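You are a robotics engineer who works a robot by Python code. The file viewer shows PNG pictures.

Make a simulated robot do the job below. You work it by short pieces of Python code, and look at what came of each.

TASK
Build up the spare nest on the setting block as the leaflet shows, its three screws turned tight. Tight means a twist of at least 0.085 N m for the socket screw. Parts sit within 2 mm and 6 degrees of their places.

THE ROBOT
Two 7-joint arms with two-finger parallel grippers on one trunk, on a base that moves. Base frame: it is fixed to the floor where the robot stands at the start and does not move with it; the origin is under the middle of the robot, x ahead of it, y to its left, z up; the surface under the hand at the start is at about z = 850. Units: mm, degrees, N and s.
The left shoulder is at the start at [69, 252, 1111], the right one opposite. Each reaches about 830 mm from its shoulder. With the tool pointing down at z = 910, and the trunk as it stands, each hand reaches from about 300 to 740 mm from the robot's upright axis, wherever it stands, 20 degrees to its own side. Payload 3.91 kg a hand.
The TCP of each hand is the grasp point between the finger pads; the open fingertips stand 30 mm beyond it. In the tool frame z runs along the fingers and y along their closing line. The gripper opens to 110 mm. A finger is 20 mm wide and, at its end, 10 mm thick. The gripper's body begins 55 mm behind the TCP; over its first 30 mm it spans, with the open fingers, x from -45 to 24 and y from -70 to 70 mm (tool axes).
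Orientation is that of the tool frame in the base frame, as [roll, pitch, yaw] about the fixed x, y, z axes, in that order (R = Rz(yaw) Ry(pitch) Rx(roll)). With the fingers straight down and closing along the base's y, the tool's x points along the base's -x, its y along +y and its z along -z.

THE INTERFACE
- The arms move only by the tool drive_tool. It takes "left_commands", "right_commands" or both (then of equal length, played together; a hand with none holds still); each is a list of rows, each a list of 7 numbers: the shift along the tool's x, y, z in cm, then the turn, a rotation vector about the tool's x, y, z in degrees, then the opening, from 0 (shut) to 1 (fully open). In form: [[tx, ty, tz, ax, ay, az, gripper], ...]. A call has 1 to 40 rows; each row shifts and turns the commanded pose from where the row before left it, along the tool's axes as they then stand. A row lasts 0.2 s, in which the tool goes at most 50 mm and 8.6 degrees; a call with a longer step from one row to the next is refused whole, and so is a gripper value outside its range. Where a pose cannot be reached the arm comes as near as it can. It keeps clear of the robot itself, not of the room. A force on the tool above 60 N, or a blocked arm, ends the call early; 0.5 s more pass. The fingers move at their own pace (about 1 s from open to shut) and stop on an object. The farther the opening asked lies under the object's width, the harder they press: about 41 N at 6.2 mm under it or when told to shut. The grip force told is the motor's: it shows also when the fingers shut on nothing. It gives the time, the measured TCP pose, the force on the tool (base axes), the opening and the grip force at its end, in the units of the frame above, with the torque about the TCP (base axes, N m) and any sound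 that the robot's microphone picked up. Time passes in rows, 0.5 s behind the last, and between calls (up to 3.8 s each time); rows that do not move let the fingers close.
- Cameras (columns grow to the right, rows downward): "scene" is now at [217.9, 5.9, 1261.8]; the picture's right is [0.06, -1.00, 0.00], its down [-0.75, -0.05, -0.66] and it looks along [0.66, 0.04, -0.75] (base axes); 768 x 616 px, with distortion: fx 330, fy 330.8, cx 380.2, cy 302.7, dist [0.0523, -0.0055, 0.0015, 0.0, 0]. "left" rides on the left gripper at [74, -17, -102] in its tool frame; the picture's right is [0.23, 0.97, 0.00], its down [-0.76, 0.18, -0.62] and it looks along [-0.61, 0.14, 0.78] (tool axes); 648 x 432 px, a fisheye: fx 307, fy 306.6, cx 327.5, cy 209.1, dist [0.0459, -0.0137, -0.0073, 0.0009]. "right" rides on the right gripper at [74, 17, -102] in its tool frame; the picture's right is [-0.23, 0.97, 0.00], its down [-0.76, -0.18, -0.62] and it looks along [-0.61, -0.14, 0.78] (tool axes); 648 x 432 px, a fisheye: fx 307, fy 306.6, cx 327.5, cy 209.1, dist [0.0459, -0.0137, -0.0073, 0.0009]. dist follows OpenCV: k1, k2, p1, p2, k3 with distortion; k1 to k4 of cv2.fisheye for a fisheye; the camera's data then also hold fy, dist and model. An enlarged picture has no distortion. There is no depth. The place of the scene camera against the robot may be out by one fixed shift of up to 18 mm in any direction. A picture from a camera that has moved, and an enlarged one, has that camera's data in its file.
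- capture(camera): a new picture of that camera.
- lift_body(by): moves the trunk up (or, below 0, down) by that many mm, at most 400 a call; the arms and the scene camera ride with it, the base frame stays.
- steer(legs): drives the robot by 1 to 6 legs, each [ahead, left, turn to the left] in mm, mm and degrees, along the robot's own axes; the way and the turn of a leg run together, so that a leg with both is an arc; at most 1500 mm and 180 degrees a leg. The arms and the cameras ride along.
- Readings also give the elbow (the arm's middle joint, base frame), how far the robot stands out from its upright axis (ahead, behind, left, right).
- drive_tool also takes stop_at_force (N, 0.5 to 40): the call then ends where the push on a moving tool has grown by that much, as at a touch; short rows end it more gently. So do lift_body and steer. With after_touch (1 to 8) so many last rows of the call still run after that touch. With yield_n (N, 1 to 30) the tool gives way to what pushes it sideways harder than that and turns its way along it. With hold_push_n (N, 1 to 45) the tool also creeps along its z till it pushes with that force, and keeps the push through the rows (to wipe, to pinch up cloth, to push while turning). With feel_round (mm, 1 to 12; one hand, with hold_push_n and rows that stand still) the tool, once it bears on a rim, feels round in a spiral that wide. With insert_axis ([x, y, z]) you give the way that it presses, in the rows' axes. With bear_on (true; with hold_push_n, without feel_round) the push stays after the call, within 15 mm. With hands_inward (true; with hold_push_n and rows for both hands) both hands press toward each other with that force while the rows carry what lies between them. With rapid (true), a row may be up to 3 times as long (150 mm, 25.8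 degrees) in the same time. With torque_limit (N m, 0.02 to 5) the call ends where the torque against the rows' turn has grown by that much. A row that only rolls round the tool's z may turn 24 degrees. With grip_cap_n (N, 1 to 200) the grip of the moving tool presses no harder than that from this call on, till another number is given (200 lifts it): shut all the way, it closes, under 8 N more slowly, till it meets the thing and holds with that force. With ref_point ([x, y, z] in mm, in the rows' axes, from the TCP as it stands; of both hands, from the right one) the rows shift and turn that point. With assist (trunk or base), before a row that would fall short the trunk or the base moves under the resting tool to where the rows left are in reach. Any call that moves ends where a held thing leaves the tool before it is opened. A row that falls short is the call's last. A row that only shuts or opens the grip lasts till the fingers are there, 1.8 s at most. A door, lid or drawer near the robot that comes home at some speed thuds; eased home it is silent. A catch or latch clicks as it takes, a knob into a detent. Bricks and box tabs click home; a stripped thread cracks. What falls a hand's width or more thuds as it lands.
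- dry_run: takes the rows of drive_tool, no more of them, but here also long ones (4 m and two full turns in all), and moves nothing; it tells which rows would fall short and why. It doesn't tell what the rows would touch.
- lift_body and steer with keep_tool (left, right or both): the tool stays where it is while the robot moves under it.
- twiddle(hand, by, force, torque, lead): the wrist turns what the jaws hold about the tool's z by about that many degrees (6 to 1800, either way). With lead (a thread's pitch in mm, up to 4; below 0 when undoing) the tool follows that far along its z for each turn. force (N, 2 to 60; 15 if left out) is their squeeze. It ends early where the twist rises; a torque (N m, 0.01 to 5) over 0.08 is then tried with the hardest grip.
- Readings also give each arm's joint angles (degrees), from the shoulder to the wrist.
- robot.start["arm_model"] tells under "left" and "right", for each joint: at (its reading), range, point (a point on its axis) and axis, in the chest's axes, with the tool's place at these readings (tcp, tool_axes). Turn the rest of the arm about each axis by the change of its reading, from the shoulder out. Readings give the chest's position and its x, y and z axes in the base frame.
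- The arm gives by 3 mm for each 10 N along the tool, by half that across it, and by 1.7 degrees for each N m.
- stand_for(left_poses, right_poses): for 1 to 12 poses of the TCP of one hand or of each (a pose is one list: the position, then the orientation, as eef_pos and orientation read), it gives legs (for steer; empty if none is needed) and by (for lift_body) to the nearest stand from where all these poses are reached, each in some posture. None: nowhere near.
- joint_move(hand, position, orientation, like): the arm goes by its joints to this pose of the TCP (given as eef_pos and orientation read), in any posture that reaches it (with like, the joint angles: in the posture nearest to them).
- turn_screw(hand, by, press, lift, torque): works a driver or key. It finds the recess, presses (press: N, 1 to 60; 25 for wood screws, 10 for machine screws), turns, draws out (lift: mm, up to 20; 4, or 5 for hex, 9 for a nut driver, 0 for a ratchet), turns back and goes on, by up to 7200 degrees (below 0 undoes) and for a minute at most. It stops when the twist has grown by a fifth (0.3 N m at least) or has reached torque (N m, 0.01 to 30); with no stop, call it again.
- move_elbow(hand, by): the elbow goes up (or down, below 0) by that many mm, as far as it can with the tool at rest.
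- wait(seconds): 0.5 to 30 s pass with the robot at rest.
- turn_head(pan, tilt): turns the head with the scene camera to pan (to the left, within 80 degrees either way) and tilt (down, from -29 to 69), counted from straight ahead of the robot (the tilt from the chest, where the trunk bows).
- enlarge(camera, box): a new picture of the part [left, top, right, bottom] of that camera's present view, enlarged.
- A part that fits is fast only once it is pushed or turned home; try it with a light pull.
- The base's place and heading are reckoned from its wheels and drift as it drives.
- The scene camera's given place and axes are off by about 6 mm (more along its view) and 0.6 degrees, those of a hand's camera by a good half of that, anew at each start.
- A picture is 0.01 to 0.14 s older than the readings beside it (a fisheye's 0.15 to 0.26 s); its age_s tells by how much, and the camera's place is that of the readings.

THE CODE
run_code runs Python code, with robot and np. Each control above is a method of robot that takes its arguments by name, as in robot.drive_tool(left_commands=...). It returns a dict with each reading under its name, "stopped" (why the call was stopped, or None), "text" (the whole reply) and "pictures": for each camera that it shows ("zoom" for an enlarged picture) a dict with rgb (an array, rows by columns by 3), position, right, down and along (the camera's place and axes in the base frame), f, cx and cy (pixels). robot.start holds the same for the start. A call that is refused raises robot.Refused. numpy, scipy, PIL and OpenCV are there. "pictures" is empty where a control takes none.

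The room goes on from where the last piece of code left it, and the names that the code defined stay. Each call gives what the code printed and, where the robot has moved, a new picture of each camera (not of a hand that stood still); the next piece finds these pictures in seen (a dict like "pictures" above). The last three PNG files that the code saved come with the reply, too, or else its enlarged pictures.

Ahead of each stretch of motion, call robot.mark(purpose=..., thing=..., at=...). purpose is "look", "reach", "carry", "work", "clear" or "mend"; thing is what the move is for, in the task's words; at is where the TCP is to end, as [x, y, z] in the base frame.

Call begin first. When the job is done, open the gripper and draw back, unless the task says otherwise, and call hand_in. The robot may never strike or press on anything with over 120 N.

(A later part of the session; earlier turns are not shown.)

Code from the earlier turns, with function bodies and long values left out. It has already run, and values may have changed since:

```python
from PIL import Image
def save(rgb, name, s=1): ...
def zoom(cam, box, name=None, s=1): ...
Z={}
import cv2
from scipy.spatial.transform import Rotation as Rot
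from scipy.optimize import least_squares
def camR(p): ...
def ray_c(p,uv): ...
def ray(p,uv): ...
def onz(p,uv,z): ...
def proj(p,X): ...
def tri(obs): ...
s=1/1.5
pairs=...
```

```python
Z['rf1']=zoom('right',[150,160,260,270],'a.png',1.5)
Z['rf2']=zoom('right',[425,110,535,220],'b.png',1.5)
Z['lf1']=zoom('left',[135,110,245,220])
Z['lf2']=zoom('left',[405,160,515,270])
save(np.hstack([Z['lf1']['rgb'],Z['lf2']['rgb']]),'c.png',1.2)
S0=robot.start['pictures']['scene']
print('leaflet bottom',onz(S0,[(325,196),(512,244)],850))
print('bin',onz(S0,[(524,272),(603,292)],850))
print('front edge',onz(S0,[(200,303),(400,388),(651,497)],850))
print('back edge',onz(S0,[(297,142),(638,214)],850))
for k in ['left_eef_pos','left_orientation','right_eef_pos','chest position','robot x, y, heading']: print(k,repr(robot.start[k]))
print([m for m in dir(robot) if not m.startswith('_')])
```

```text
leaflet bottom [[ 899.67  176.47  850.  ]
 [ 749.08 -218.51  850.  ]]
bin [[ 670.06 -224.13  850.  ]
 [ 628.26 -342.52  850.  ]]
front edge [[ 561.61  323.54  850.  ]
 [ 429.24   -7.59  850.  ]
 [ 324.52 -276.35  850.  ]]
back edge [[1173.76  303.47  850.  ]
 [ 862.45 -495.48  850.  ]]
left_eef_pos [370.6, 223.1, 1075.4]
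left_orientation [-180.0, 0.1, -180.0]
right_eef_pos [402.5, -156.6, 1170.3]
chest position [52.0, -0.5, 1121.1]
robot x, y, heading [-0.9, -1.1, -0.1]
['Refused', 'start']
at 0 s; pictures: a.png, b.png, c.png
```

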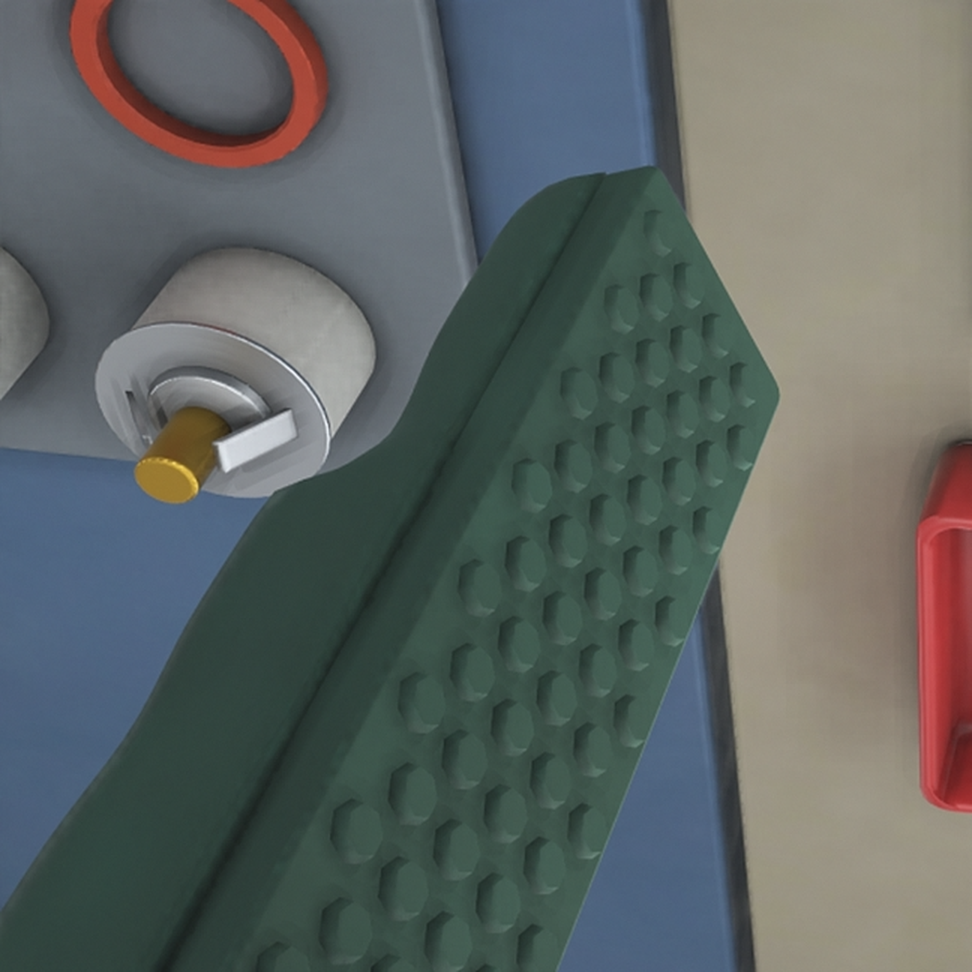

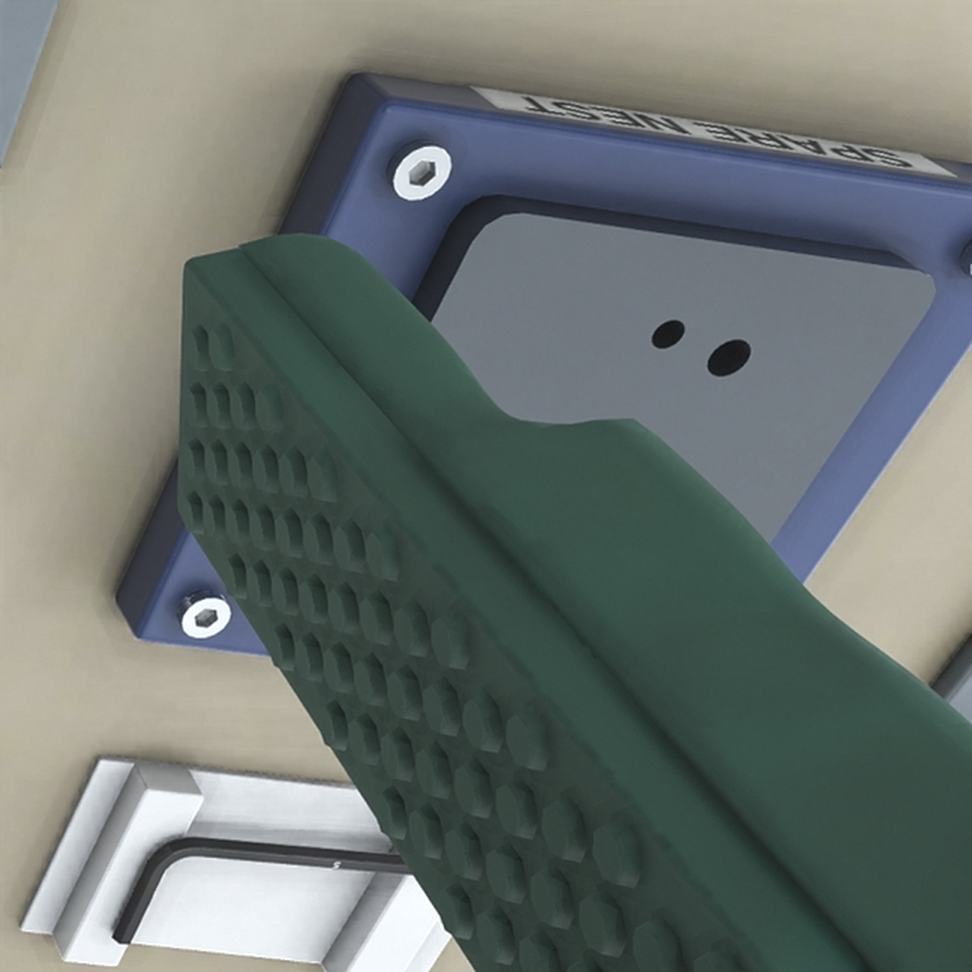

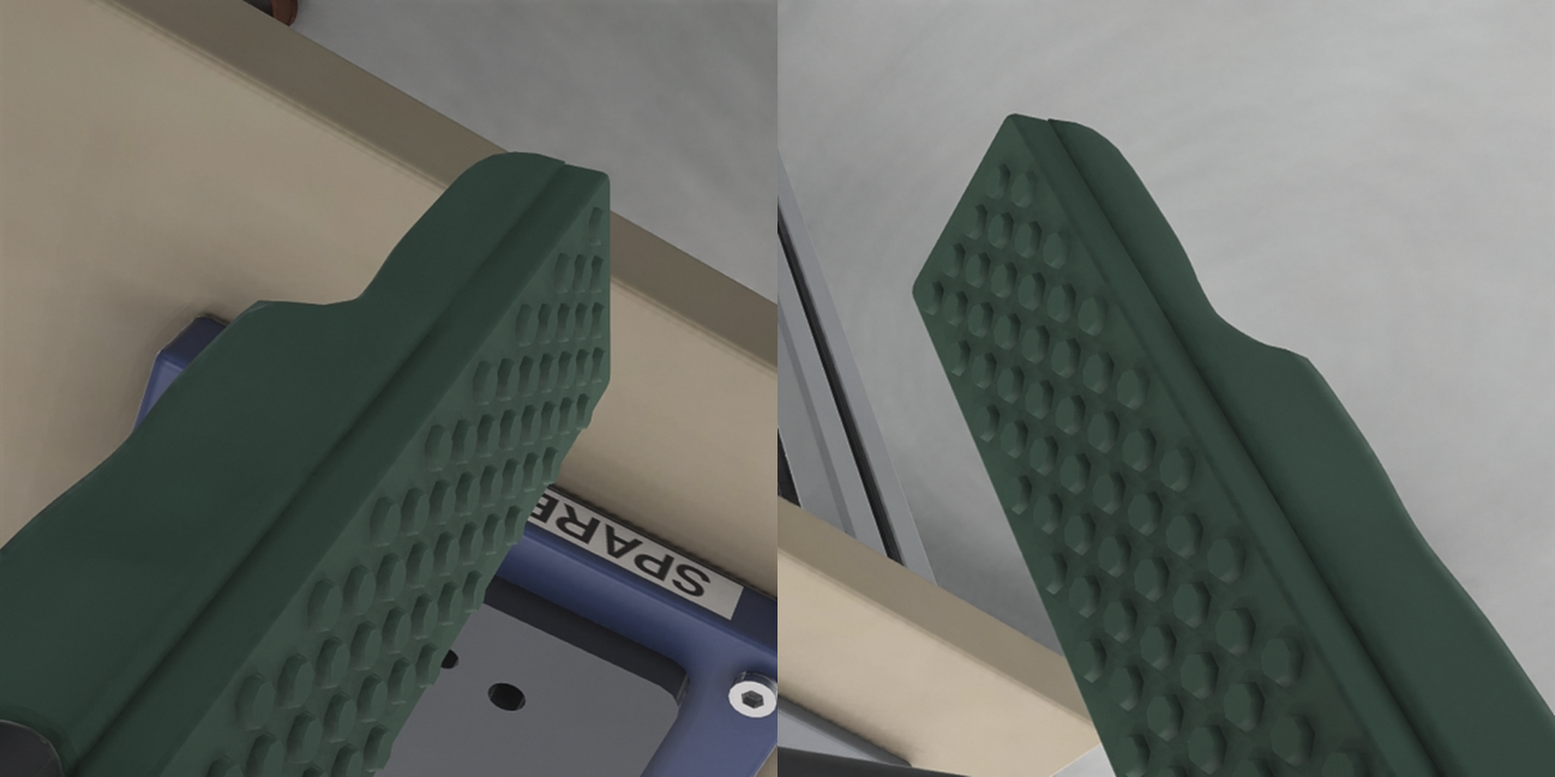

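```python
def Rof(o): return Rot.from_euler('xyz',o,degrees=True).as_matrix()
def pose(r,h): return np.array(r[h+'_eef_pos'],float),Rof(r[h+'_orientation'])
def to_tool(p,r,h):
    P,R=pose(r,h); q=dict(p)
    q['position']=R.T@(np.array(p['position'])-P)
    for k in ('right','down','along'): q[k]=R.T@np.array(p[k])
    return q
st=robot.start
for h,k,pts in [('right','rf1',np.array([(656,167),(781,392)])/1.5),('right','rf2',np.array([(185,260),(178,505)])/1.5),
                ('left','lf1',np.array([(609,172),(610,385)])/1.2),('left','lf2',np.array([(1014-777.6,113),(911-777.6,291)])/1.2)]:
    q=to_tool(Z[k],st,h); print(h,k,q['position'],'\n',onz(q,pts,30))
AM=st['arm_model']
def fk(h,q):
    m=AM[h]; R=np.eye(3); t=np.zeros(3); pts=[];axs=[]
    for i in range(7):
        a=np.array(m['axis'][i]);a/=np.linalg.norm(a);p=np.array(m['point'][i])
        pts.append(R@p+t);axs.append(R@a)
        Ri=Rot.from_rotvec(a*np.radians(q[i]-m['at'][i])).as_matrix()
        t=R@(p-Ri@p)+t; R=R@Ri
    return R@np.array(m['tcp'])+t, R@np.array(m['tool_axes']).T, np.array(pts),np.array(axs)
def chest(r): return np.array(r['chest position']),np.array(r['chest axes']).T
Cp,CR=chest(st)
for h in ('left','right'):
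    P,R,pts,_=fk(h,st[h+'_joint angles']); print(h,Cp+CR@P,'\n',CR@R,'\n',pts@CR.T+Cp)
```

```text
right rf1 [  74.62   15.9  -101.33] 
 [[  8.05 -56.56  30.  ]
 [-11.64 -56.23  30.  ]]
right rf2 [  74.62   15.9  -101.33] 
 [[  8.79  59.48  30.  ]
 [-10.69  59.5   30.  ]]
left lf1 [  74.03  -16.9  -100.33] 
 [[ 11.94 -54.33  30.  ]
 [ -7.72 -54.24  30.  ]]
left lf2 [  74.03  -16.9  -100.33] 
 [[11.71 57.79 30.  ]
 [-7.7  57.32 30.  ]]
left [ 371.07  222.25 1075.44] 
 [[-1. -0. -0.]
 [-0.  1. -0.]
 [ 0. -0. -1.]] 
 [[  69.5   181.5  1111.41]
 [  69.5   251.5  1111.41]
 [ 132.86  328.64 1113.18]
 [ 300.33  492.16 1132.88]
 [ 341.45  411.68 1181.9 ]
 [ 371.32  222.59 1265.44]
 [ 371.21  222.47 1210.39]]
right [ 403.14 -158.08 1171.12] 
 [[-1.  0. -0.]
 [ 0.  1. -0.]
 [ 0. -0. -1.]] 
 [[  69.5  -182.5  1111.41]
 [  69.5  -252.5  1111.41]
 [ 146.12 -310.46 1138.55]
 [ 336.38 -423.1  1217.94]
 [ 375.02 -344.92 1272.34]
 [ 403.15 -157.94 1361.08]
 [ 403.12 -157.98 1306.12]]
at 0 s; pictures: none, as the robot has not moved
```

```python
def Rdown(yaw):  # yaw 0: tool x = -base x ; positive = counter-clockwise seen from above
    return Rot.from_euler('z',yaw,degrees=True).as_matrix()@np.diag([-1.,1,-1])
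def yaw_of(R): return np.degrees(np.arctan2(-R[0,1],R[1,1]))
def ik(h,P,R,q0,Cp,CR,w=0.02):
    rng=np.array(AM[h]['range'])
    Pc=CR.T@(np.array(P)-Cp);Rc=CR.T@R
    def f(q):
        p,r,_,_=fk(h,q)
        return np.r_[p-Pc,np.degrees(Rot.from_matrix(r@Rc.T).as_rotvec())*3,w*(q-q0)]
    s=least_squares(f,np.clip(q0,rng[:,0]+1.1,rng[:,1]-1.1),bounds=(rng[:,0]+1,rng[:,1]-1),max_nfev=60)
    return s.x,np.linalg.norm(s.fun[:6])
N0=np.array([595.7,75.8]);a=np.radians(-21.5);U=np.array([np.cos(a),np.sin(a)]);V=np.array([-np.sin(a),np.cos(a)])
def uv(X): d=np.array(X)[...,:2]-N0; return np.stack([d@U,d@V],-1)
items={'left':dict(red=(687,379),ring=(649,273),blue=(747,234),anvil=(800,359),plug=(904,321),sleeve=(837,199),nest=N0),
'right':dict(d1=(587,-274),d2=(535,-253),s1=(480,-62),s3=(445,-157),p1=(575,-94),spr1=(640,-120),nest=N0)}
qL=np.array(st['left_joint angles']);qR=np.array(st['right_joint angles'])
for su,sv in [(-450,20),(-430,0)]:
  print('stand',su,sv)
  for h,q0 in (('left',qL),('right',qR)):
    for k,X in items[h].items():
        u_,v_=uv(X); P=[u_-su,v_-sv,895 if k!='nest' else 930]
        out=[]
        for y in ([0] if k!='nest' else [-90,-45,0,45,90]):
            q,e=ik(h,P,Rdown(y),q0,Cp+[0.9,0.5,0],CR)
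            print(' ',h,k,np.round(P),y,np.round(q),round(e,1))
```

```text
stand -450 20
  left red [424. 296. 895.] 0 [101.  64. -74. 123.  83. -94.  58.] 0.0
  left ring [427. 183. 895.] 0 [103.  45. -76. 122.  82. -98.  74.] 0.0
  left blue [533. 183. 895.] 0 [107.  37. -78.  97.  81. -96.  59.] 0.0
  left anvil [536. 318. 895.] 0 [105.  53. -76.  97.  82. -94.  42.] 0.0
  left plug [647. 321. 895.] 0 [111.  36. -80.  61.  82. -92.  25.] 0.0
  left sleeve [629. 183. 895.] 0 [111.  25. -81.  68.  82. -93.  42.] 0.0
  left nest [450. -20. 930.] -90 [113.  10. -82.  98.  85. -97.  -3.] 0.0
  left nest [450. -20. 930.] -45 [113.  10. -82.  98.  85. -98.  42.] 0.0
  left nest [450. -20. 930.] 0 [112.  10. -81.  98.  84. -99.  86.] 0.0
  left nest [450. -20. 930.] 45 [ 111.   10.  -79.   98.   83. -100.  131.] 0.0
  left nest [450. -20. 930.] 90 [  98.    6.  -64.   97.   70. -114.  171.] 4.6
  right d1 [ 570. -349.  895.] 0 [ 114.   52.  -87.   86.  -93.   89. -146.] 0.0
  right d2 [ 514. -348.  895.] 0 [ 113.   60.  -87.  101.  -93.   89. -139.] 0.0
  right s1 [ 393. -191.  895.] 0 [ 111.   50.  -86.  129.  -96.   92. -101.] 0.0
  right s3 [ 395. -292.  895.] 0 [ 112.   68.  -87.  129.  -95.   89. -118.] 0.0
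  right p1 [ 493. -186.  895.] 0 [ 113.   42.  -87.  107.  -95.   91. -115.] 0.0
  right spr1 [ 563. -186.  895.] 0 [ 114.   35.  -88.   89.  -94.   89. -126.] 0.0
  right nest [450. -20. 930.] -90 [117.  17. -86. 103. -91.  94.  -4.] 0.0
  right nest [450. -20. 930.] -45 [117.  17. -86. 103. -91.  93. -49.] 0.0
  right nest [450. -20. 930.] 0 [117.  18. -87. 103. -91.  93. -94.] 0.0
  right nest [450. -20. 930.] 45 [ 117.   18.  -87.  103.  -91.   93. -139.] 0.0
  right nest [450. -20. 930.] 90 [ 127.   17.  -97.  109.  -90.   84. -171.] 30.5
stand -430 0
  left red [404. 316. 895.] 0 [100.  70. -74. 127.  84. -93.  56.] 0.0
  left ring [407. 203. 895.] 0 [102.  50. -75. 127.  82. -98.  75.] 0.0
  left blue [513. 203. 895.] 0 [106.  42. -77. 103.  81. -96.  60.] 0.0
  left anvil [516. 338. 895.] 0 [104.  58. -75. 101.  83. -94.  41.] 0.0
  left plug [627. 341. 895.] 0 [110.  41. -79.  68.  82. -92.  26.] 0.0
  left sleeve [609. 203. 895.] 0 [110.  31. -80.  76.  81. -93.  44.] 0.0
  left nest [430.   0. 930.] -90 [112.  14. -82. 105.  86. -98.  -0.] 0.0
  left nest [430.   0. 930.] -45 [112.  14. -81. 105.  85. -99.  45.] 0.0
  left nest [430.   0. 930.] 0 [ 111.   14.  -80.  105.   84. -100.   90.] 0.0
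  left nest [430.   0. 930.] 45 [ 110.   14.  -79.  105.   83. -101.  134.] 0.0
  left nest [430.   0. 930.] 90 [  96.   10.  -64.  104.   72. -114.  171.] 13.7
  right d1 [ 550. -329.  895.] 0 [ 114.   53.  -87.   92.  -93.   89. -141.] 0.0
  right d2 [ 494. -328.  895.] 0 [ 113.   61.  -87.  107.  -94.   89. -134.] 0.0
  right s1 [ 373. -171.  895.] 0 [110.  47. -86. 132. -96.  92. -95.] 0.0
  right s3 [ 375. -272.  895.] 0 [ 111.   66.  -87.  134.  -95.   89. -112.] 0.0
  right p1 [ 473. -166.  895.] 0 [ 113.   40.  -87.  111.  -95.   91. -110.] 0.0
  right spr1 [ 543. -166.  895.] 0 [ 114.   34.  -88.   94.  -94.   90. -121.] 0.0
  right nest [430.   0. 930.] -90 [117.  15. -86. 105. -91.  94.  -0.] 0.0
  right nest [430.   0. 930.] -45 [117.  15. -87. 105. -91.  93. -45.] 0.0
  right nest [430.   0. 930.] 0 [117.  15. -87. 105. -91.  93. -90.] 0.0
  right nest [430.   0. 930.] 45 [ 117.   15.  -87.  105.  -91.   93. -135.] 0.0
  right nest [430.   0. 930.] 90 [ 123.   14.  -93.  108.  -90.   87. -171.] 20.7
at 0 s; pictures: none, as the robot has not moved
```

```python
def rep(name,p,pts,z,sidx):
    X=onz(p,np.array(pts)/1.5,z); W=uv(X); c=W[sidx].mean(0)
    d=W-c
    print(name,'c',c,'r',np.hypot(*d.T),'ang',np.degrees(np.arctan2(d[:,1],d[:,0])))
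rep('block',Z['blk'],[(511,296),(755,379),(513,498),(743,441),(447,459)],878,[0,1,2])
rep('red',Z['t1'],[(104,476),(281,433),(205,540),(304,455),(149,548)],872,[0,1,2])
rep('ring',Z['t1'],[(583,523),(520,644),(400,573),(461,653),(431,538),(484,515),(607,585),(412,639)],880,[0,1,2])
rep('blue',Z['t1'],[(643,362),(807,347),(722,441),(727,326),(811,404),(635,421)],876,[0,1,2])
for k,a_,b_ in [('red',(104,476),(716,484)),('red',(281,433),(549,557)),('red',(205,540),(624,447)),('ring',(583,523),(296,530)),('ring',(520,644),(355,413)),('ring',(400,573),(456,452)),('blue',(722,441),(176,626)),('blue',(643,362),(238,678)),('anvil',(398,277),(453,705)),('tray',(562,816),(298,290))]:
    print(k,*tri([(Z['t1'],np.array(a_)/1.5),(Z['rl'],np.array(b_)/1.5)]))
for k,a_,b_ in [('D2',(447,459),(534,409)),('S3',(513,498),(487,391)),('b_nl',(153,497),(743,331)),('b_nr',(773,731),(296,266)),('b_fr',(1018,331),(129,610))]:
    print(k,*tri([(Z['blk'],np.array(a_)/1.5),(Z['rb'],np.array(b_)/1.5)]))
print(uv(np.array([-0.9,-1.1])))
```

```text
block c [-2.56 -1.54] r [30.12 29.99 30.22 31.01 31.07] ang [  59.63  -60.01 -179.97  -90.33  150.07]
red c [-22.32 320.73] r [29.58 29.73 29.88 30.95 30.98] ang [ 109.45  -10.05 -130.55  -39.56 -160.05]
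ring c [-24.74 198.9 ] r [29.98 29.85 29.58 30.89 30.89 31.04 30.61 30.8 ] ang [  -9.59 -130.33  110.26 -160.     79.72   49.35  -69.88  169.77]
blue c [ 82.96 202.37] r [30.24 29.88 30.64 31.39 31.49 31.06] ang [  93.81  -24.91 -144.96   34.71  -86.    155.4 ]
red [678.11 398.77 886.63] [1.68, 1.68]
red [703.68 356.7  884.84] [1.56, 1.56]
red [653.72 358.4  884.66] [1.59, 1.59]
ring [665.06 251.21 886.75] [1.29, 1.29]
ring [614.05 252.71 886.58] [1.3, 1.3]
ring [639.72 295.13 887.47] [1.38, 1.38]
blue [708.41 222.84 884.45] [1.39, 1.39]
blue [744.17 256.94 886.09] [1.26, 1.26]
anvil [770.02 341.16 896.76] [1.48, 1.48]
tray [570.22 232.9  866.73] [1.24, 1.24]
D2 [570.04  99.03 882.9 ] [1.0, 1.0]
S3 [561.97  86.1  882.27] [1.02, 1.02]
b_nl [561.44 151.15 878.68] [1.04, 1.04]
b_nr [518.85  36.57 874.08] [0.73, 0.73]
b_fr [617.62  -2.44 874.57] [0.89, 0.89]
[-526.9 -290.2]
at 0 s; pictures: none, as the robot has not moved
```

```python
LOG=[]
def show(r,hs=('left','right')):
    print('t',r['t'],'stopped',r['stopped'])
    for h in hs:
        P,R=pose(r,h)
        print(' ',h,r[h+'_eef_pos'],r[h+'_orientation'],'F',r[h+'_contact_force'],'T',r[h+'_ft_torque'],'gap',r[h+'_finger_gap'],'gf',r[h+'_finger_force'],'q',r[h+'_joint angles'])
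tgt=N0-450*U+20*V; th=np.radians(-21.4)
d=tgt-np.array([-0.9,-1.1])
Vm=np.array([[np.sin(th),-(1-np.cos(th))],[1-np.cos(th),np.sin(th)]])/th
leg=np.linalg.solve(Vm,d); print(tgt,leg)
e=tgt+403.4*U-155.5*V
robot.mark(purpose='reach',thing='the setting block and the parts trays',at=[float(e[0]),float(e[1]),1170.0])
r=robot.steer(legs=[[float(leg[0]),float(leg[1]),-21.4]])
print(r['text']); cur=r
```

```text
[184.34 259.33] [134.45 291.99]
t: 3.0
left_eef_pos: [609.0, 336.9, 1073.0]
left_orientation: [-179.9, -0.2, 158.9]
left_contact_force: [0.1, 1.4, -0.9]
left_ft_torque: [-0.06, -0.01, -0.03]
left_finger_gap: 110.0
left_finger_force: 0.0
left_joint angles: [120.6, 50.6, -60.3, 127.0, 110.8, -113.5, 81.1]
left_elbow: [643.0, 615.6, 1131.4]
right_eef_pos: [502.9, -28.3, 1170.2]
right_orientation: [-179.9, 0.0, 158.9]
right_contact_force: [0.2, 0.7, -0.2]
right_ft_torque: [-0.04, 0.04, 0.0]
right_finger_gap: 110.1
right_finger_force: 0.1
right_joint angles: [138.5, 35.5, -68.1, 107.5, -62.4, 115.2, -98.5]
right_elbow: [342.1, -254.0, 1218.1]
trunk travel left (down, up): [-375.0, 139.0]
robot x, y, heading: [181.3, 260.1, -21.1]
stands out: [451.0, 299.0, 568.0, 494.0]
chest position: [231.4, 243.1, 1120.0]
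chest axes: [[0.8157, -0.3151, -0.4851], [0.36, 0.933, -0.0008], [0.4528, -0.174, 0.8744]]
head pan, tilt: [3.6, 48.6]
at 3 s; pictures: scene, right, left
```

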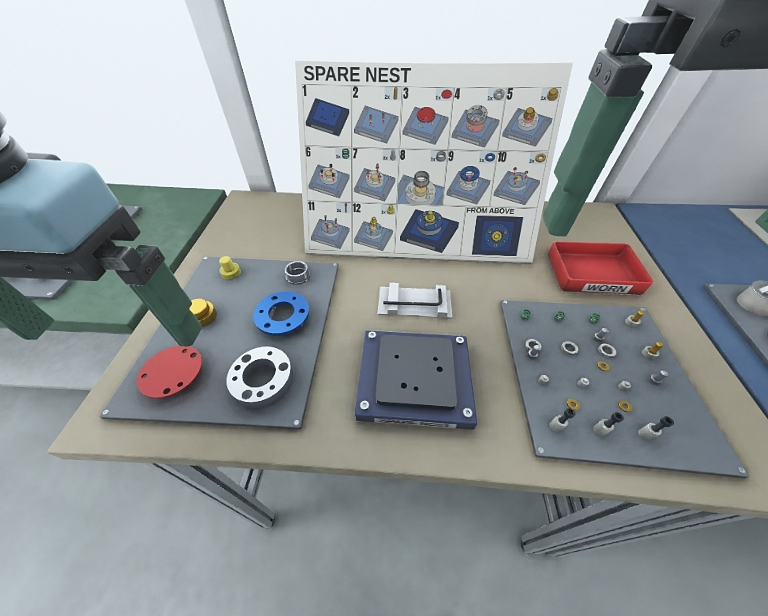

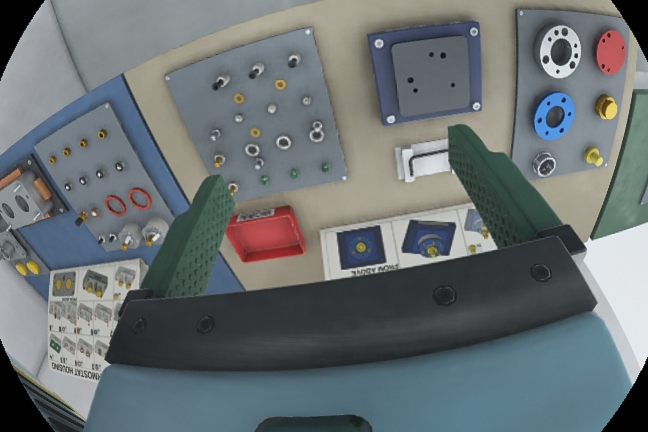

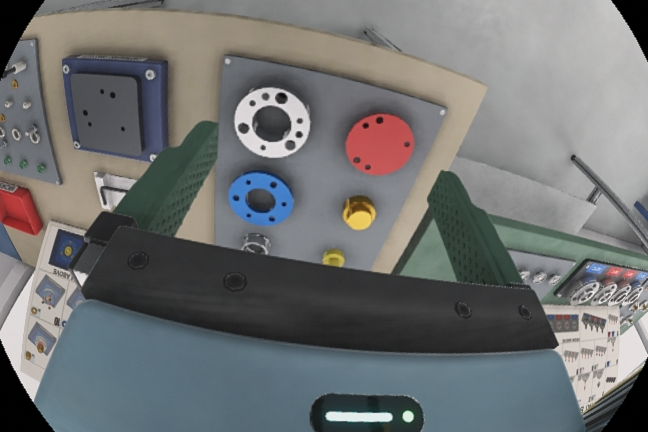

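```python
def B(u,v,z): 
    xy=N0+u*U+v*V; return np.array([xy[0],xy[1],z])
FULL={k:seen[k] for k in seen}
DIM={'scene':(768,616),'left':(648,432),'right':(648,432)}
def zoom_pts(cam,pts,pad=6,minw=None,full=None):
    p=full or FULL[cam]; q=proj(p,pts); W_,H_=DIM[cam]
    lo=q.min(0)-pad;hi=q.max(0)+pad;c=(lo+hi)/2;w=hi-lo
    m=minw or (100 if cam=='scene' else 80)
    w=np.maximum(w,[m,m*0.8 if cam=='scene' else m])
    lo=np.clip(c-w/2,0,[W_-w[0],H_-w[1]]);hi=lo+w
    lo=np.maximum(lo,0)
    return zoom(cam,[lo[0],lo[1],min(hi[0],W_),min(hi[1],H_)])
def boxpts(u0,u1,v0,v1,z0=855,z1=885): return np.array([B(u,v,z) for u in (u0,u1) for v in (v0,v1) for z in (z0,z1)])
V1={'scene':[],'right':[],'left':[]}
regs={'blk':(-75,75,-75,75),'rt1':(-100,20,-250,-120),'rt2':(-100,20,-370,-240),'rt3':(10,160,-250,-120),'rt4':(10,160,-370,-240),
'lt1':(-85,40,140,270),'lt2':(-85,40,260,400),'lt3':(40,250,140,270),'lt4':(40,250,260,400)}
P1={}
for cam in ('scene','right','left'):
    for k,rg in regs.items():
        if cam=='left' and k in('rt2','rt4'): continue
        P1[cam,k]=zoom_pts(cam,boxpts(*rg),pad=3)
        print(cam,k,P1[cam,k]['rgb'].shape,P1[cam,k]['f'])
def tile(ims,cols,name,h=640):
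    ims=[np.asarray(i).astype(np.uint8) for i in ims]
    ims=[cv2.resize(i,(int(i.shape[1]*h/i.shape[0]),h),interpolation=cv2.INTER_CUBIC if i.shape[0]<h else cv2.INTER_AREA) for i in ims]
    w=max(i.shape[1] for i in ims);rows=(len(ims)+cols-1)//cols
    T=np.zeros((rows*h,cols*w,3),np.uint8)
    for n,i in enumerate(ims): T[n//cols*h:(n//cols+1)*h,n%cols*w:n%cols*w+i.shape[1]]=i
    Image.fromarray(T).save(name)
tile([P1['scene',k]['rgb'] for k in ('rt3','rt4','rt1','rt2')],2,'a.png',614)
tile([P1['right',k]['rgb'] for k in ('rt2','rt1','rt4','rt3')],2,'b.png',640)
tile([P1['left',k]['rgb'] for k in ('lt1','lt2','lt3','blk')],2,'c.png',640)
R1=cur
```

```text
scene blk (614, 768, 3) 1655.6
scene rt1 (614, 768, 3) 1613.2
scene rt2 (614, 768, 3) 1339.8
scene rt3 (614, 768, 3) 1951.0
scene rt4 (614, 768, 3) 1664.8
scene lt1 (614, 768, 3) 1811.5
scene lt2 (614, 768, 3) 1535.6
scene lt3 (614, 768, 3) 1802.5
scene lt4 (614, 768, 3) 1758.2
right blk (648, 648, 3) 1094.6
right rt1 (648, 648, 3) 1283.5
right rt2 (648, 648, 3) 1177.3
right rt3 (648, 648, 3) 1564.7
right rt4 (648, 648, 3) 1459.1
right lt1 (648, 648, 3) 833.1
right lt2 (648, 648, 3) 390.8
right lt3 (648, 648, 3) 1082.4
right lt4 (648, 648, 3) 797.8
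left blk (648, 648, 3) 742.3
left rt1 (648, 648, 3) 359.2
left rt3 (648, 648, 3) 734.7
left lt1 (648, 648, 3) 1196.7
left lt2 (648, 648, 3) 1088.1
left lt3 (648, 648, 3) 1282.4
left lt4 (648, 648, 3) 1309.0
at 3 s; pictures: a.png, b.png, c.png
```

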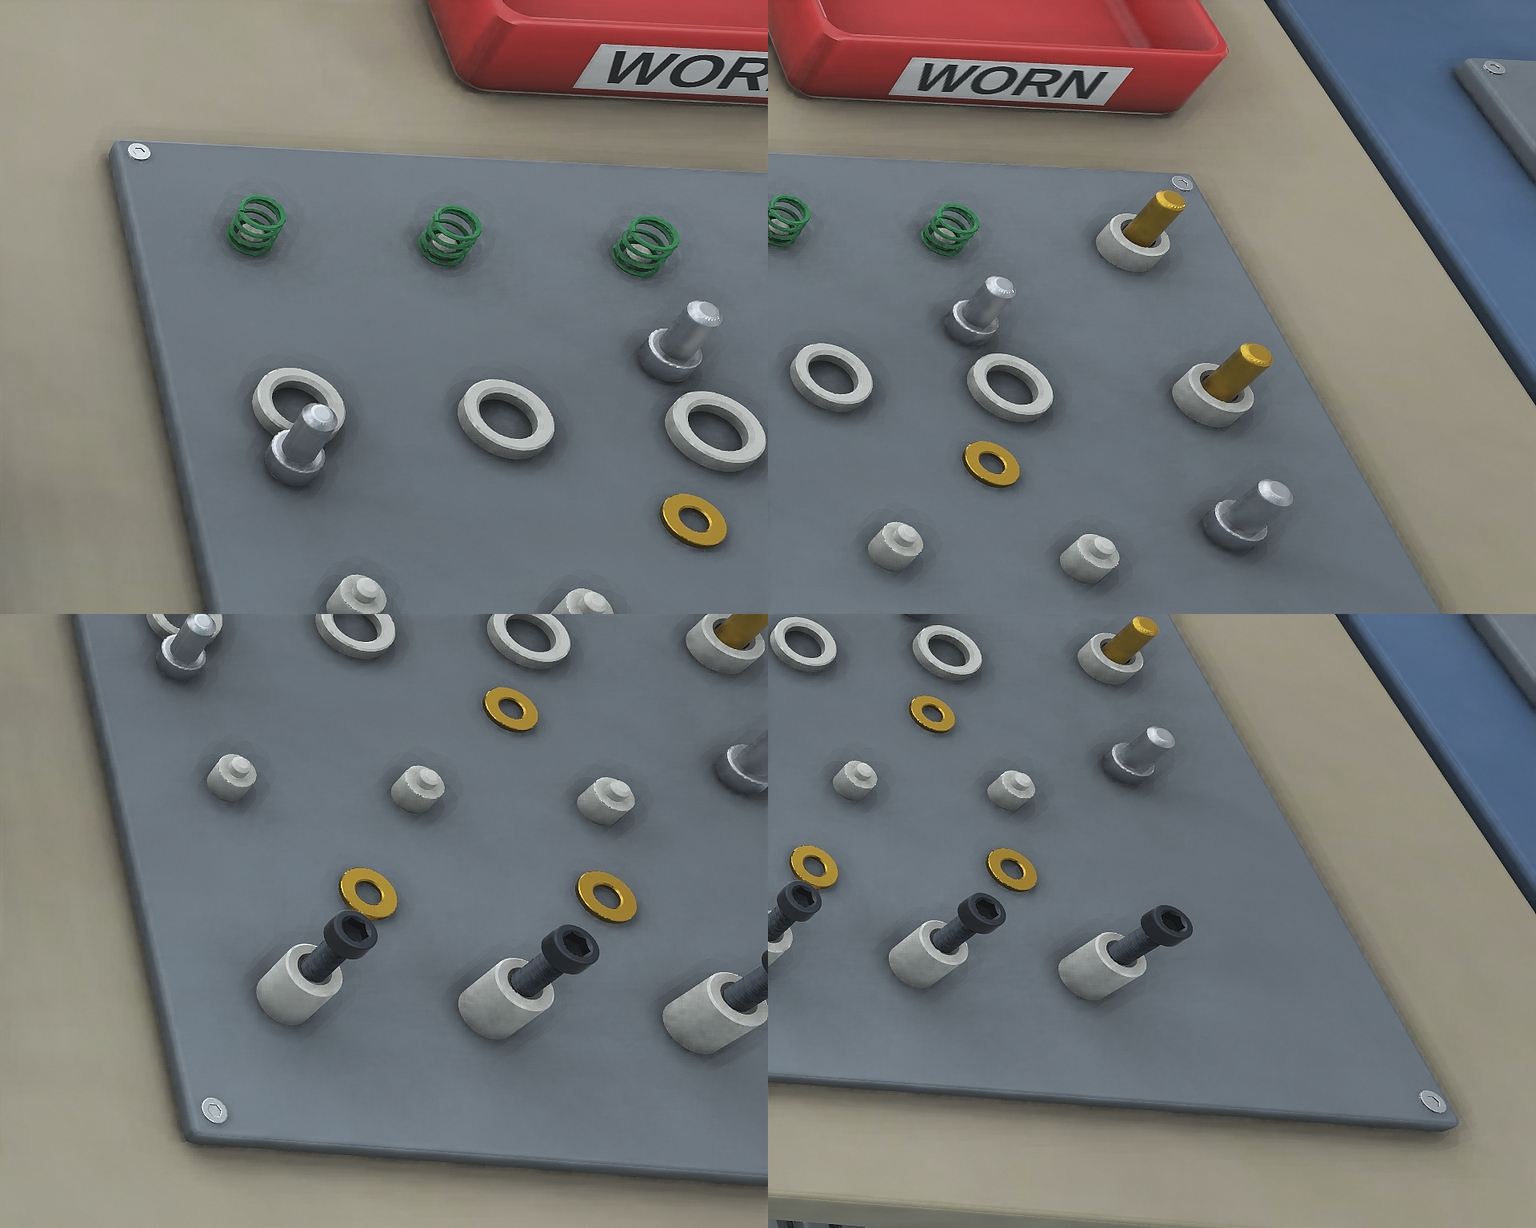

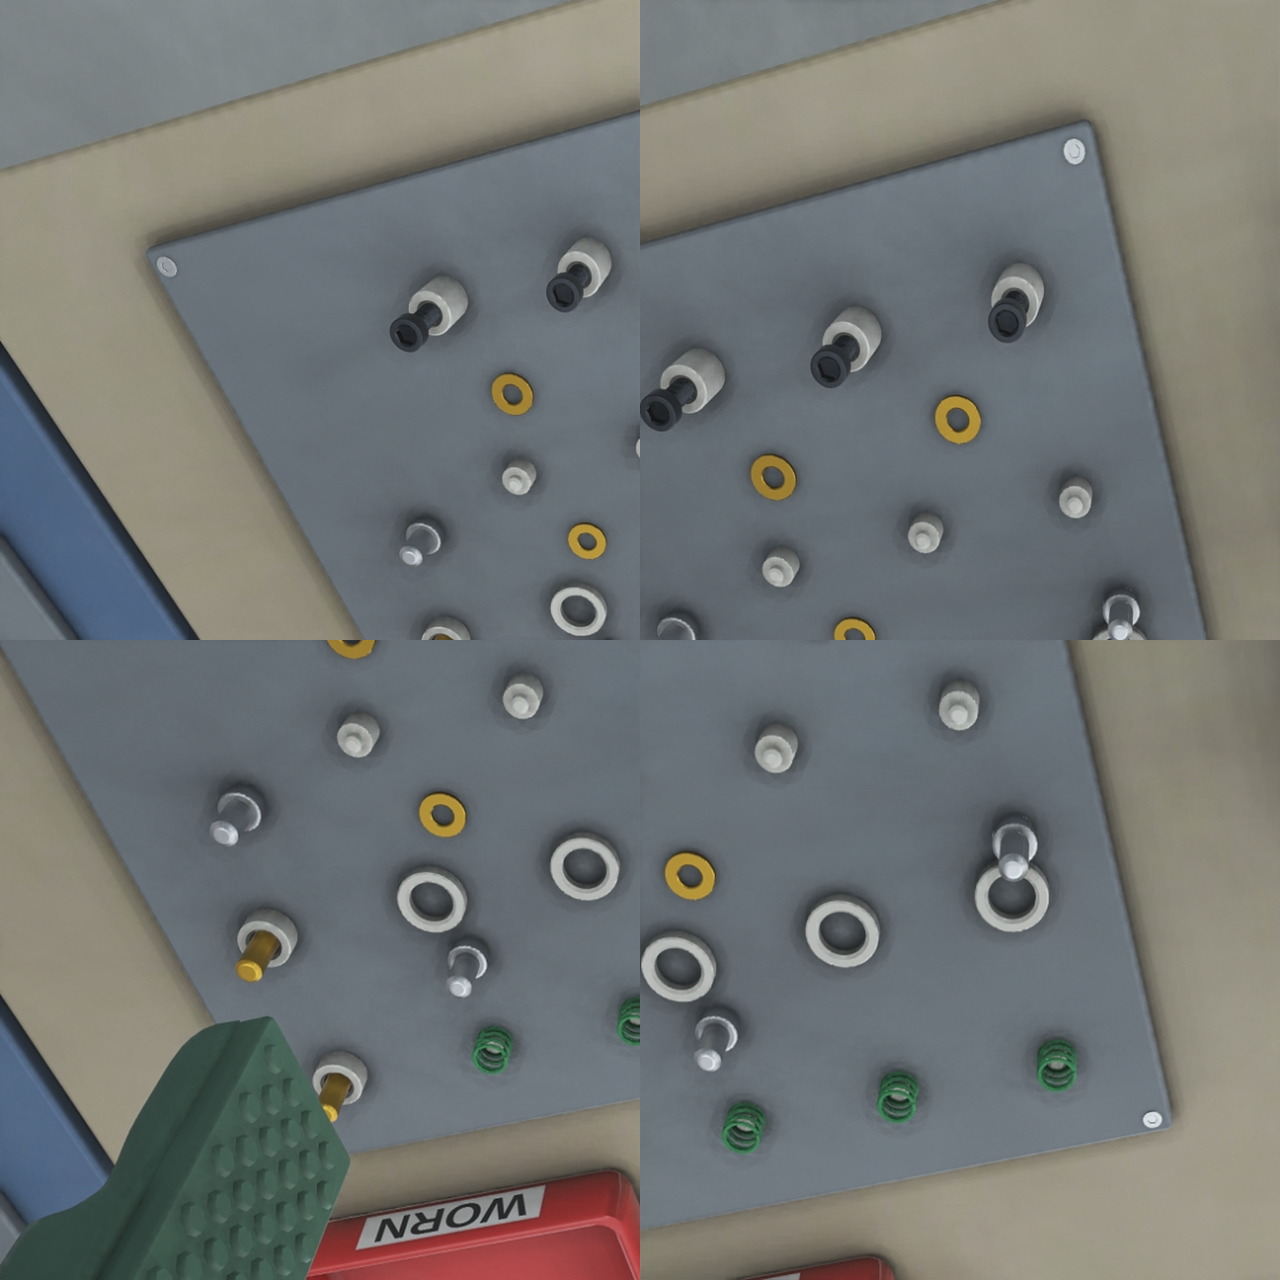

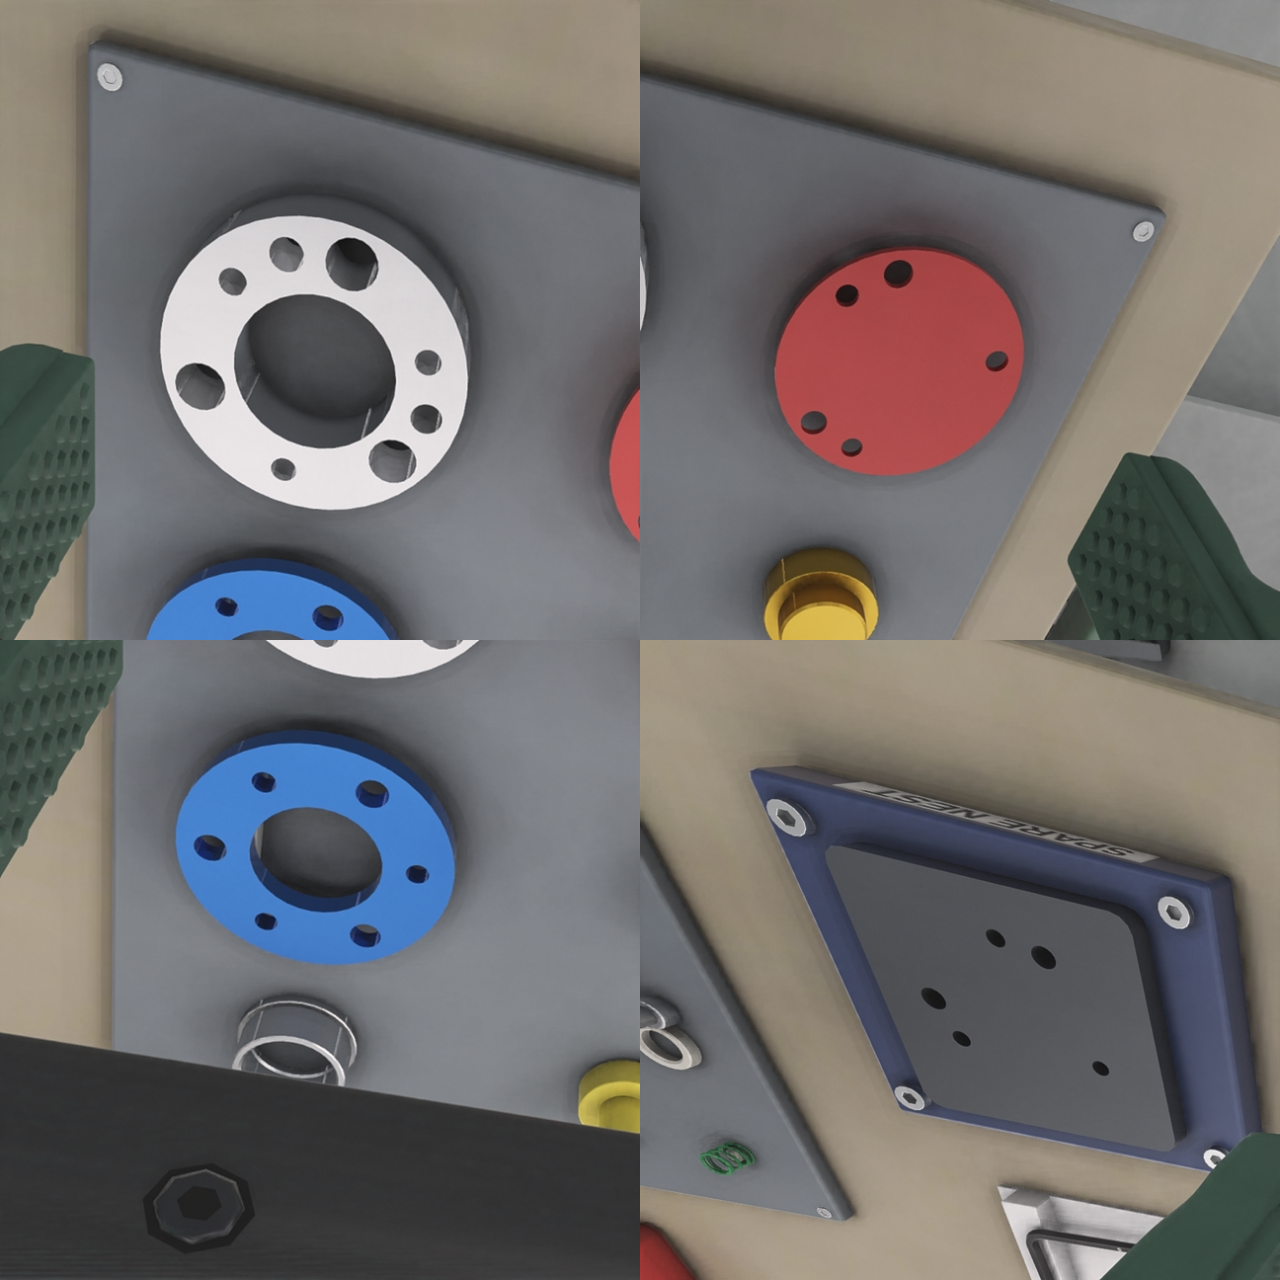

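```python
VIEWS={}   # id -> dict(cam, pos, R, stage, pics)
def add_view(vid,cam,pics,stage=1,rd=None):
    p=pics[0]; VIEWS[vid]=dict(cam=cam,pos=np.array(p['position'],float),R=camR(p),stage=stage,pics=list(pics),rd=rd)
add_view('s0','scene',[Z[k] for k in('t1','t2','blk','key')],0,st)
add_view('r0','right',[Z[k] for k in('rt','rb','rl','rf2')],0,st)
add_view('l0','left',[Z[k] for k in('lb','lf1')],0,st)
for cam,v in(('scene','s1'),('right','r1'),('left','l1')): add_view(v,cam,[p for (c,k),p in P1.items() if c==cam],1,R1)
OBS={}
def ob(v,p,d,sc=1,off=(0,0),sig=1.0):
    for k,uv_ in d.items(): OBS[v,k]=(ray_c(p,(np.array(uv_,float)-off)/sc)[0],sig/p['f'])
ob('s0',Z['t2'],{k:a for k,(a,b) in pairs.items()},1.5); ob('r0',Z['rt'],{k:b for k,(a,b) in pairs.items()},1.5)
ob('r0',Z['rt'],{'c_nr':(101,150)},1.5)
ob('s0',Z['blk'],dict(S1=(511,296),S2=(755,379),D1=(743,441),D2=(447,459),S3=(513,498),b_fl=(449,147),b_fr=(1018,331),b_nr=(773,731),b_nl=(153,497)),1.5)
ob('r0',Z['rb'],dict(D2=(534,409),S3=(487,391),b_nl=(743,331),b_nr=(296,266),b_fr=(129,610)),1.5)
ob('s0',Z['t1'],dict(l_fl=(558,121),l_fr=(1094,268),l_nr=(562,816),redS1=(104,476),redS2=(281,433),redS3=(205,540),redD1=(304,455),redD2=(149,548),
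   ringS1=(583,523),ringS2=(520,644),ringS3=(400,573),ringD1=(461,653),ringD2=(431,538),blueS1=(643,362),blueS2=(807,347),blueS3=(722,441),anvil=(398,277),plug=(603,123),sleeve=(892,233)),1.5)
ob('r0',Z['rl'],dict(l_nr=(298,290),l_nl=(861,376),redS1=(716,484),redS2=(549,557),redS3=(624,447),ringS1=(296,530),ringS2=(355,413),ringS3=(456,452),blueS3=(176,626),blueS1=(238,678),anvil=(453,705)),1.5)
ob('l0',Z['lb'],dict(l_nr=(597,490),b_nl=(397,460),D2=(258,457),S1=(249,530),ringS2=(621,597),ringD1=(655,595)),1.5)
ob('s1',P1['scene','rt3'],dict(c_fl=(139,151),rg1=(299,400),rg2=(507,414),rg3=(717,426),w3=(695,519),pin1=(318,412),pin2=(705,313)))
ob('s1',P1['scene','rt4'],dict(c_fr=(1182,183),dow1=(1171,200),dow2=(1256,355),pin3=(1276,490)),1,(768,0))
ob('s1',P1['scene','rt1'],dict(c_nl=(214,1110),w1=(369,893),w2=(608,895),scr1=(353,930),scr2=(575,945),peg1=(240,765),peg2=(428,777),peg3=(618,790)),1,(0,614))
ob('s1',P1['scene','rt2'],dict(c_nr=(1433,1101),scr3=(1170,921)),1,(768,614))
k_=640/648
ob('r1',P1['right','rt2'],dict(c_nr=(166,266),scr3=(407,335),w2=(512,394),pin3=(411,556)),k_)
ob('r1',P1['right','rt1'],dict(c_nl=(1074,151),scr1=(1006,323),scr2=(829,369),w1=(958,419),peg1=(1075,503),peg2=(924,540),peg3=(777,573)),k_,(640,0))
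ob('r1',P1['right','rt4'],dict(dow2=(249,970),pin2=(459,987),rg3=(430,902),w3=(442,815)),k_,(0,640))
ob('r1',P1['right','rt3'],dict(c_fl=(1152,1119),rg1=(1012,898),rg2=(842,933),pin1=(1012,868)),k_,(640,640))
ob('l1',P1['left','lt1'],dict(l_nr=(109,77),ringS1=(283,468),ringS2=(232,281),ringS3=(428,362),ringD1=(287,254),ringD2=(426,419)),k_)
ob('l1',P1['left','lt2'],dict(l_nl=(1143,231),redS1=(997,361),redS2=(851,447),redS3=(847,295),redD1=(813,422),redD2=(898,273)),k_,(640,0))
ob('l1',P1['left','lt3'],dict(blueS1=(417,874),blueS2=(266,921),blueS3=(263,782)),k_,(0,640))
ob('l1',P1['left','blk'],dict(S1=(1101,1068),S2=(962,1039),S3=(995,938),D1=(933,998),D2=(1044,957),b_nr=(787,818),b_nl=(1174,913),b_fr=(909,1098),c_fl=(824,1212)),k_,(640,640))
from scipy.sparse import lil_matrix
rv=lambda w:Rot.from_rotvec(w).as_matrix()
EST={'mount':{c:np.zeros(6) for c in('scene','left','right')},'view':{},'lm':{},'b0':np.zeros(3)}
def nominal(v,mount,b0):
    V_=VIEWS[v]; R=V_['R']@rv(np.radians(mount[3:])); P=V_['pos']+V_['R']@mount[:3]
    if V_['stage']==0:
        Rz=rv([0,0,np.radians(b0[2])]); P=Rz@P+[b0[0],b0[1],0]; R=Rz@R
    return P,R
def vpose(v):
    P,R=nominal(v,EST['mount'][VIEWS[v]['cam']],EST['b0']); d=EST['view'].get(v,np.zeros(6))
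    return P+d[:3],rv(np.radians(d[3:]))@R
def tri_v(k):
    A=np.zeros((3,3));b=np.zeros(3)
    for (v,kk),(d,s_) in OBS.items():
        if kk==k:
            P,R=vpose(v);d=R@d;M=np.eye(3)-np.outer(d,d);A+=M;b+=M@P
    return np.linalg.solve(A,b)
LEVEL=[]  # groups of landmarks at one height
SIGV=np.array([0.8,0.8,0.8,0.1,0.1,0.1])
def BA(verbose=True):
    vs=list(VIEWS); cnt={}
    for v,k in OBS: cnt[k]=cnt.get(k,0)+1
    ls=[k for k in cnt if cnt[k]>=2]
    for k in ls:
        if k not in EST['lm']: EST['lm'][k]=tri_v(k)
    cams=['scene','left','right']
    x0=np.r_[np.concatenate([EST['mount'][c] for c in cams]),EST['b0'],np.concatenate([EST['view'].get(v,np.zeros(6)) for v in vs]),np.concatenate([EST['lm'][k] for k in ls])]
    o=[(vs.index(v),ls.index(k),d,s_) for (v,k),(d,s_) in OBS.items() if k in ls]
    vi=np.array([a[0] for a in o]);li=np.array([a[1] for a in o]);D=np.array([a[2] for a in o]);S=np.array([a[3] for a in o])
    nv=len(vs);grp=[[ls.index(k) for k in g if k in ls] for g in LEVEL];grp=[g for g in grp if len(g)>1]
    ci=np.array([cams.index(VIEWS[v]['cam']) for v in vs]);VR=np.array([VIEWS[v]['R'] for v in vs]);VP=np.array([VIEWS[v]['pos'] for v in vs]);s0=np.array([VIEWS[v]['stage']==0 for v in vs])
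    def f(x,parts=False):
        M=x[:18].reshape(3,6);b0=x[18:21];dv=x[21:21+6*nv].reshape(nv,6);L=x[21+6*nv:].reshape(-1,3)
        R=VR@rv(np.radians(M[ci,3:]));P=VP+np.einsum('nij,nj->ni',VR,M[ci,:3])
        Rz=rv([0,0,np.radians(b0[2])]);P[s0]=P[s0]@Rz.T+[b0[0],b0[1],0];R[s0]=Rz@R[s0]
        P=P+dv[:,:3];R=rv(np.radians(dv[:,3:]))@R
        c=np.einsum('nji,nj->ni',R[vi],L[li]-P[vi])
        e=(c[:,:2]/c[:,2:]-D[:,:2]/D[:,2:])/S[:,None]
        if parts: return e
        e=e/np.sqrt(np.sqrt(1+(e**2).sum(1,keepdims=True)/4))
        lv=[(L[g,2]-L[g,2].mean())/0.05 for g in grp]
        ex=EXTRA(M,dict(zip(ls,L))) 
        return np.r_[e.ravel(),(M/np.array([[12,12,12,.6,.6,.6],[3,3,3,.35,.35,.35],[3,3,3,.35,.35,.35]])).ravel(),b0/[4,4,.5],(dv/SIGV).ravel(),np.concatenate(lv) if lv else [],ex]
    s_=least_squares(f,x0,method='lm',x_scale='jac');x=s_.x
    for i,c in enumerate(cams): EST['mount'][c]=x[6*i:6*i+6]
    EST['b0']=x[18:21]
    for i,v in enumerate(vs): EST['view'][v]=x[21+6*i:27+6*i]
    for i,k in enumerate(ls): EST['lm'][k]=x[21+6*nv+3*i:24+6*nv+3*i]
    e=f(x,True);n=np.hypot(*e.T)
    if verbose:
        print('rms',np.sqrt((e**2).mean()),'n',len(e),'worst',[(vs[vi[i]],ls[li[i]],round(n[i],1)) for i in np.argsort(-n)[:6]])
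        print(EST['mount'],EST['b0'])
        for v in vs[-12:]: print(v,EST['view'][v])
EXTRA=lambda M,L:[]
LEVEL[:]=[['S1','S2','S3','D1','D2'],['b_fl','b_fr','b_nl','b_nr'],['c_fl','c_fr','c_nl','c_nr','l_fl','l_fr','l_nl','l_nr'],['w1','w2','w3'],['rg1','rg2','rg3'],['peg1','peg2','peg3'],
 ['redS1','redS2','redS3','redD1','redD2'],['ringS1','ringS2','ringS3','ringD1','ringD2'],['blueS1','blueS2','blueS3']]
BA()
for k,X in EST['lm'].items(): print(k,X,uv(X))
```

```text
rms 0.40880924557801723 n 138 worst [('s1', 'pin1', np.float64(2.3)), ('r1', 'pin1', np.float64(1.5)), ('s0', 'scr1', np.float64(1.4)), ('r0', 'dow2', np.float64(1.2)), ('r1', 'scr2', np.float64(1.2)), ('s0', 'w3', np.float64(1.2))]
{'scene': array([ 4.97, -7.51, -2.31, -0.39, -0.39, -0.03]), 'left': array([ 0.28,  0.68, -1.65, -0.27, -0.01, -0.21]), 'right': array([ 0.17, -1.29,  1.7 , -0.14, -0.17,  0.25])} [-0.34 -0.85  0.02]
s0 [-1.27 -0.39  0.09  0.02  0.05  0.02]
r0 [ 0.72  0.1  -0.43  0.   -0.01 -0.04]
l0 [ 0.53  0.26  0.15  0.03 -0.06  0.01]
s1 [ 1.33 -0.12 -0.06 -0.03 -0.03 -0.02]
r1 [-0.7   0.18  0.28 -0.01 -0.    0.02]
l1 [-0.62 -0.02 -0.03 -0.02  0.05  0.  ]
c_nl [461.18 -31.67 859.7 ] [ -85.77 -149.3 ]
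c_fl [ 673.75 -115.23  859.7 ] [ 142.63 -149.13]
c_fr [ 597.59 -309.28  859.69] [ 142.89 -357.6 ]
w1 [ 496.5  -103.02  860.9 ] [ -26.76 -202.74]
w2 [ 476.97 -162.53  860.9 ] [ -23.12 -265.26]
w3 [ 531.2  -178.44  860.9 ] [  33.17 -260.18]
scr1 [479.6  -64.94 901.7 ] [ -56.43 -173.5 ]
scr2 [ 461.09 -111.39  902.14] [ -56.64 -223.51]
scr3 [ 443.   -158.05  901.88] [ -56.36 -273.54]
dow1 [ 581.38 -271.9   883.95] [ 114.11 -328.76]
dow2 [ 529.84 -251.    884.34] [  58.5  -328.19]
pin1 [574.06 -96.44 881.02] [  42.99 -168.19]
pin2 [ 571.62 -204.12  880.93] [  80.18 -269.27]
pin3 [ 495.48 -225.    881.26] [  17.   -316.59]
c_nr [ 384.91 -225.71  859.7 ] [ -85.62 -357.78]
S1 [616.8   92.4  881.05] [13.55 23.18]
S2 [597.79  43.88 881.05] [ 13.64 -28.93]
D1 [581.71  44.62 881.05] [ -1.59 -34.14]
D2 [573.85  97.93 881.05] [-28.44  12.58]
S3 [565.2   84.56 881.05] [-31.59  -3.03]
b_fr [619.52  -4.74 874.81] [ 51.68 -66.21]
b_nr [520.66  34.2  874.8 ] [-54.57 -66.21]
b_nl [567.   151.72 874.8 ] [-54.53  60.12]
l_nr [577.98 236.94 859.69] [-75.55 143.44]
redS1 [695.15 414.57 873.6 ] [-31.63 351.65]
redS2 [719.57 368.51 873.6 ] [  7.97 317.74]
redS3 [667.64 370.13 873.6 ] [-40.94 300.22]
redD1 [708.86 356.84 873.6 ] [  2.29 302.96]
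redD2 [662.93 385.22 873.6 ] [-50.85 312.53]
ringS1 [675.59 256.47 879.  ] [  8.12 197.38]
ringS2 [623.55 257.86 879.  ] [-40.81 179.6 ]
ringS3 [650.9  302.42 879.  ] [-31.7  231.08]
ringD1 [619.   273.21 879.  ] [-50.67 192.21]
ringD2 [666.5  298.87 879.  ] [-15.88 233.5 ]
blueS1 [756.68 262.37 878.  ] [ 81.4  232.59]
blueS2 [768.37 211.94 878.  ] [110.76 189.95]
blueS3 [718.52 226.43 878.  ] [ 59.07 185.16]
anvil [787.32 352.03 886.13] [ 77.05 327.24]
l_nl [665.66 459.39 859.69] [-75.49 382.54]
rg1 [ 587.28 -106.94  863.2 ] [  59.14 -173.11]
rg2 [ 568.47 -153.34  863.2 ] [  58.64 -223.18]
rg3 [ 550.24 -200.18  863.2 ] [  58.85 -273.44]
peg1 [535.08 -86.13 871.17] [   2.95 -172.88]
peg2 [ 517.   -132.67  871.17] [   3.18 -222.81]
peg3 [ 498.43 -178.89  871.17] [   2.84 -272.61]
at 3 s; pictures: none, as the robot has not moved
```

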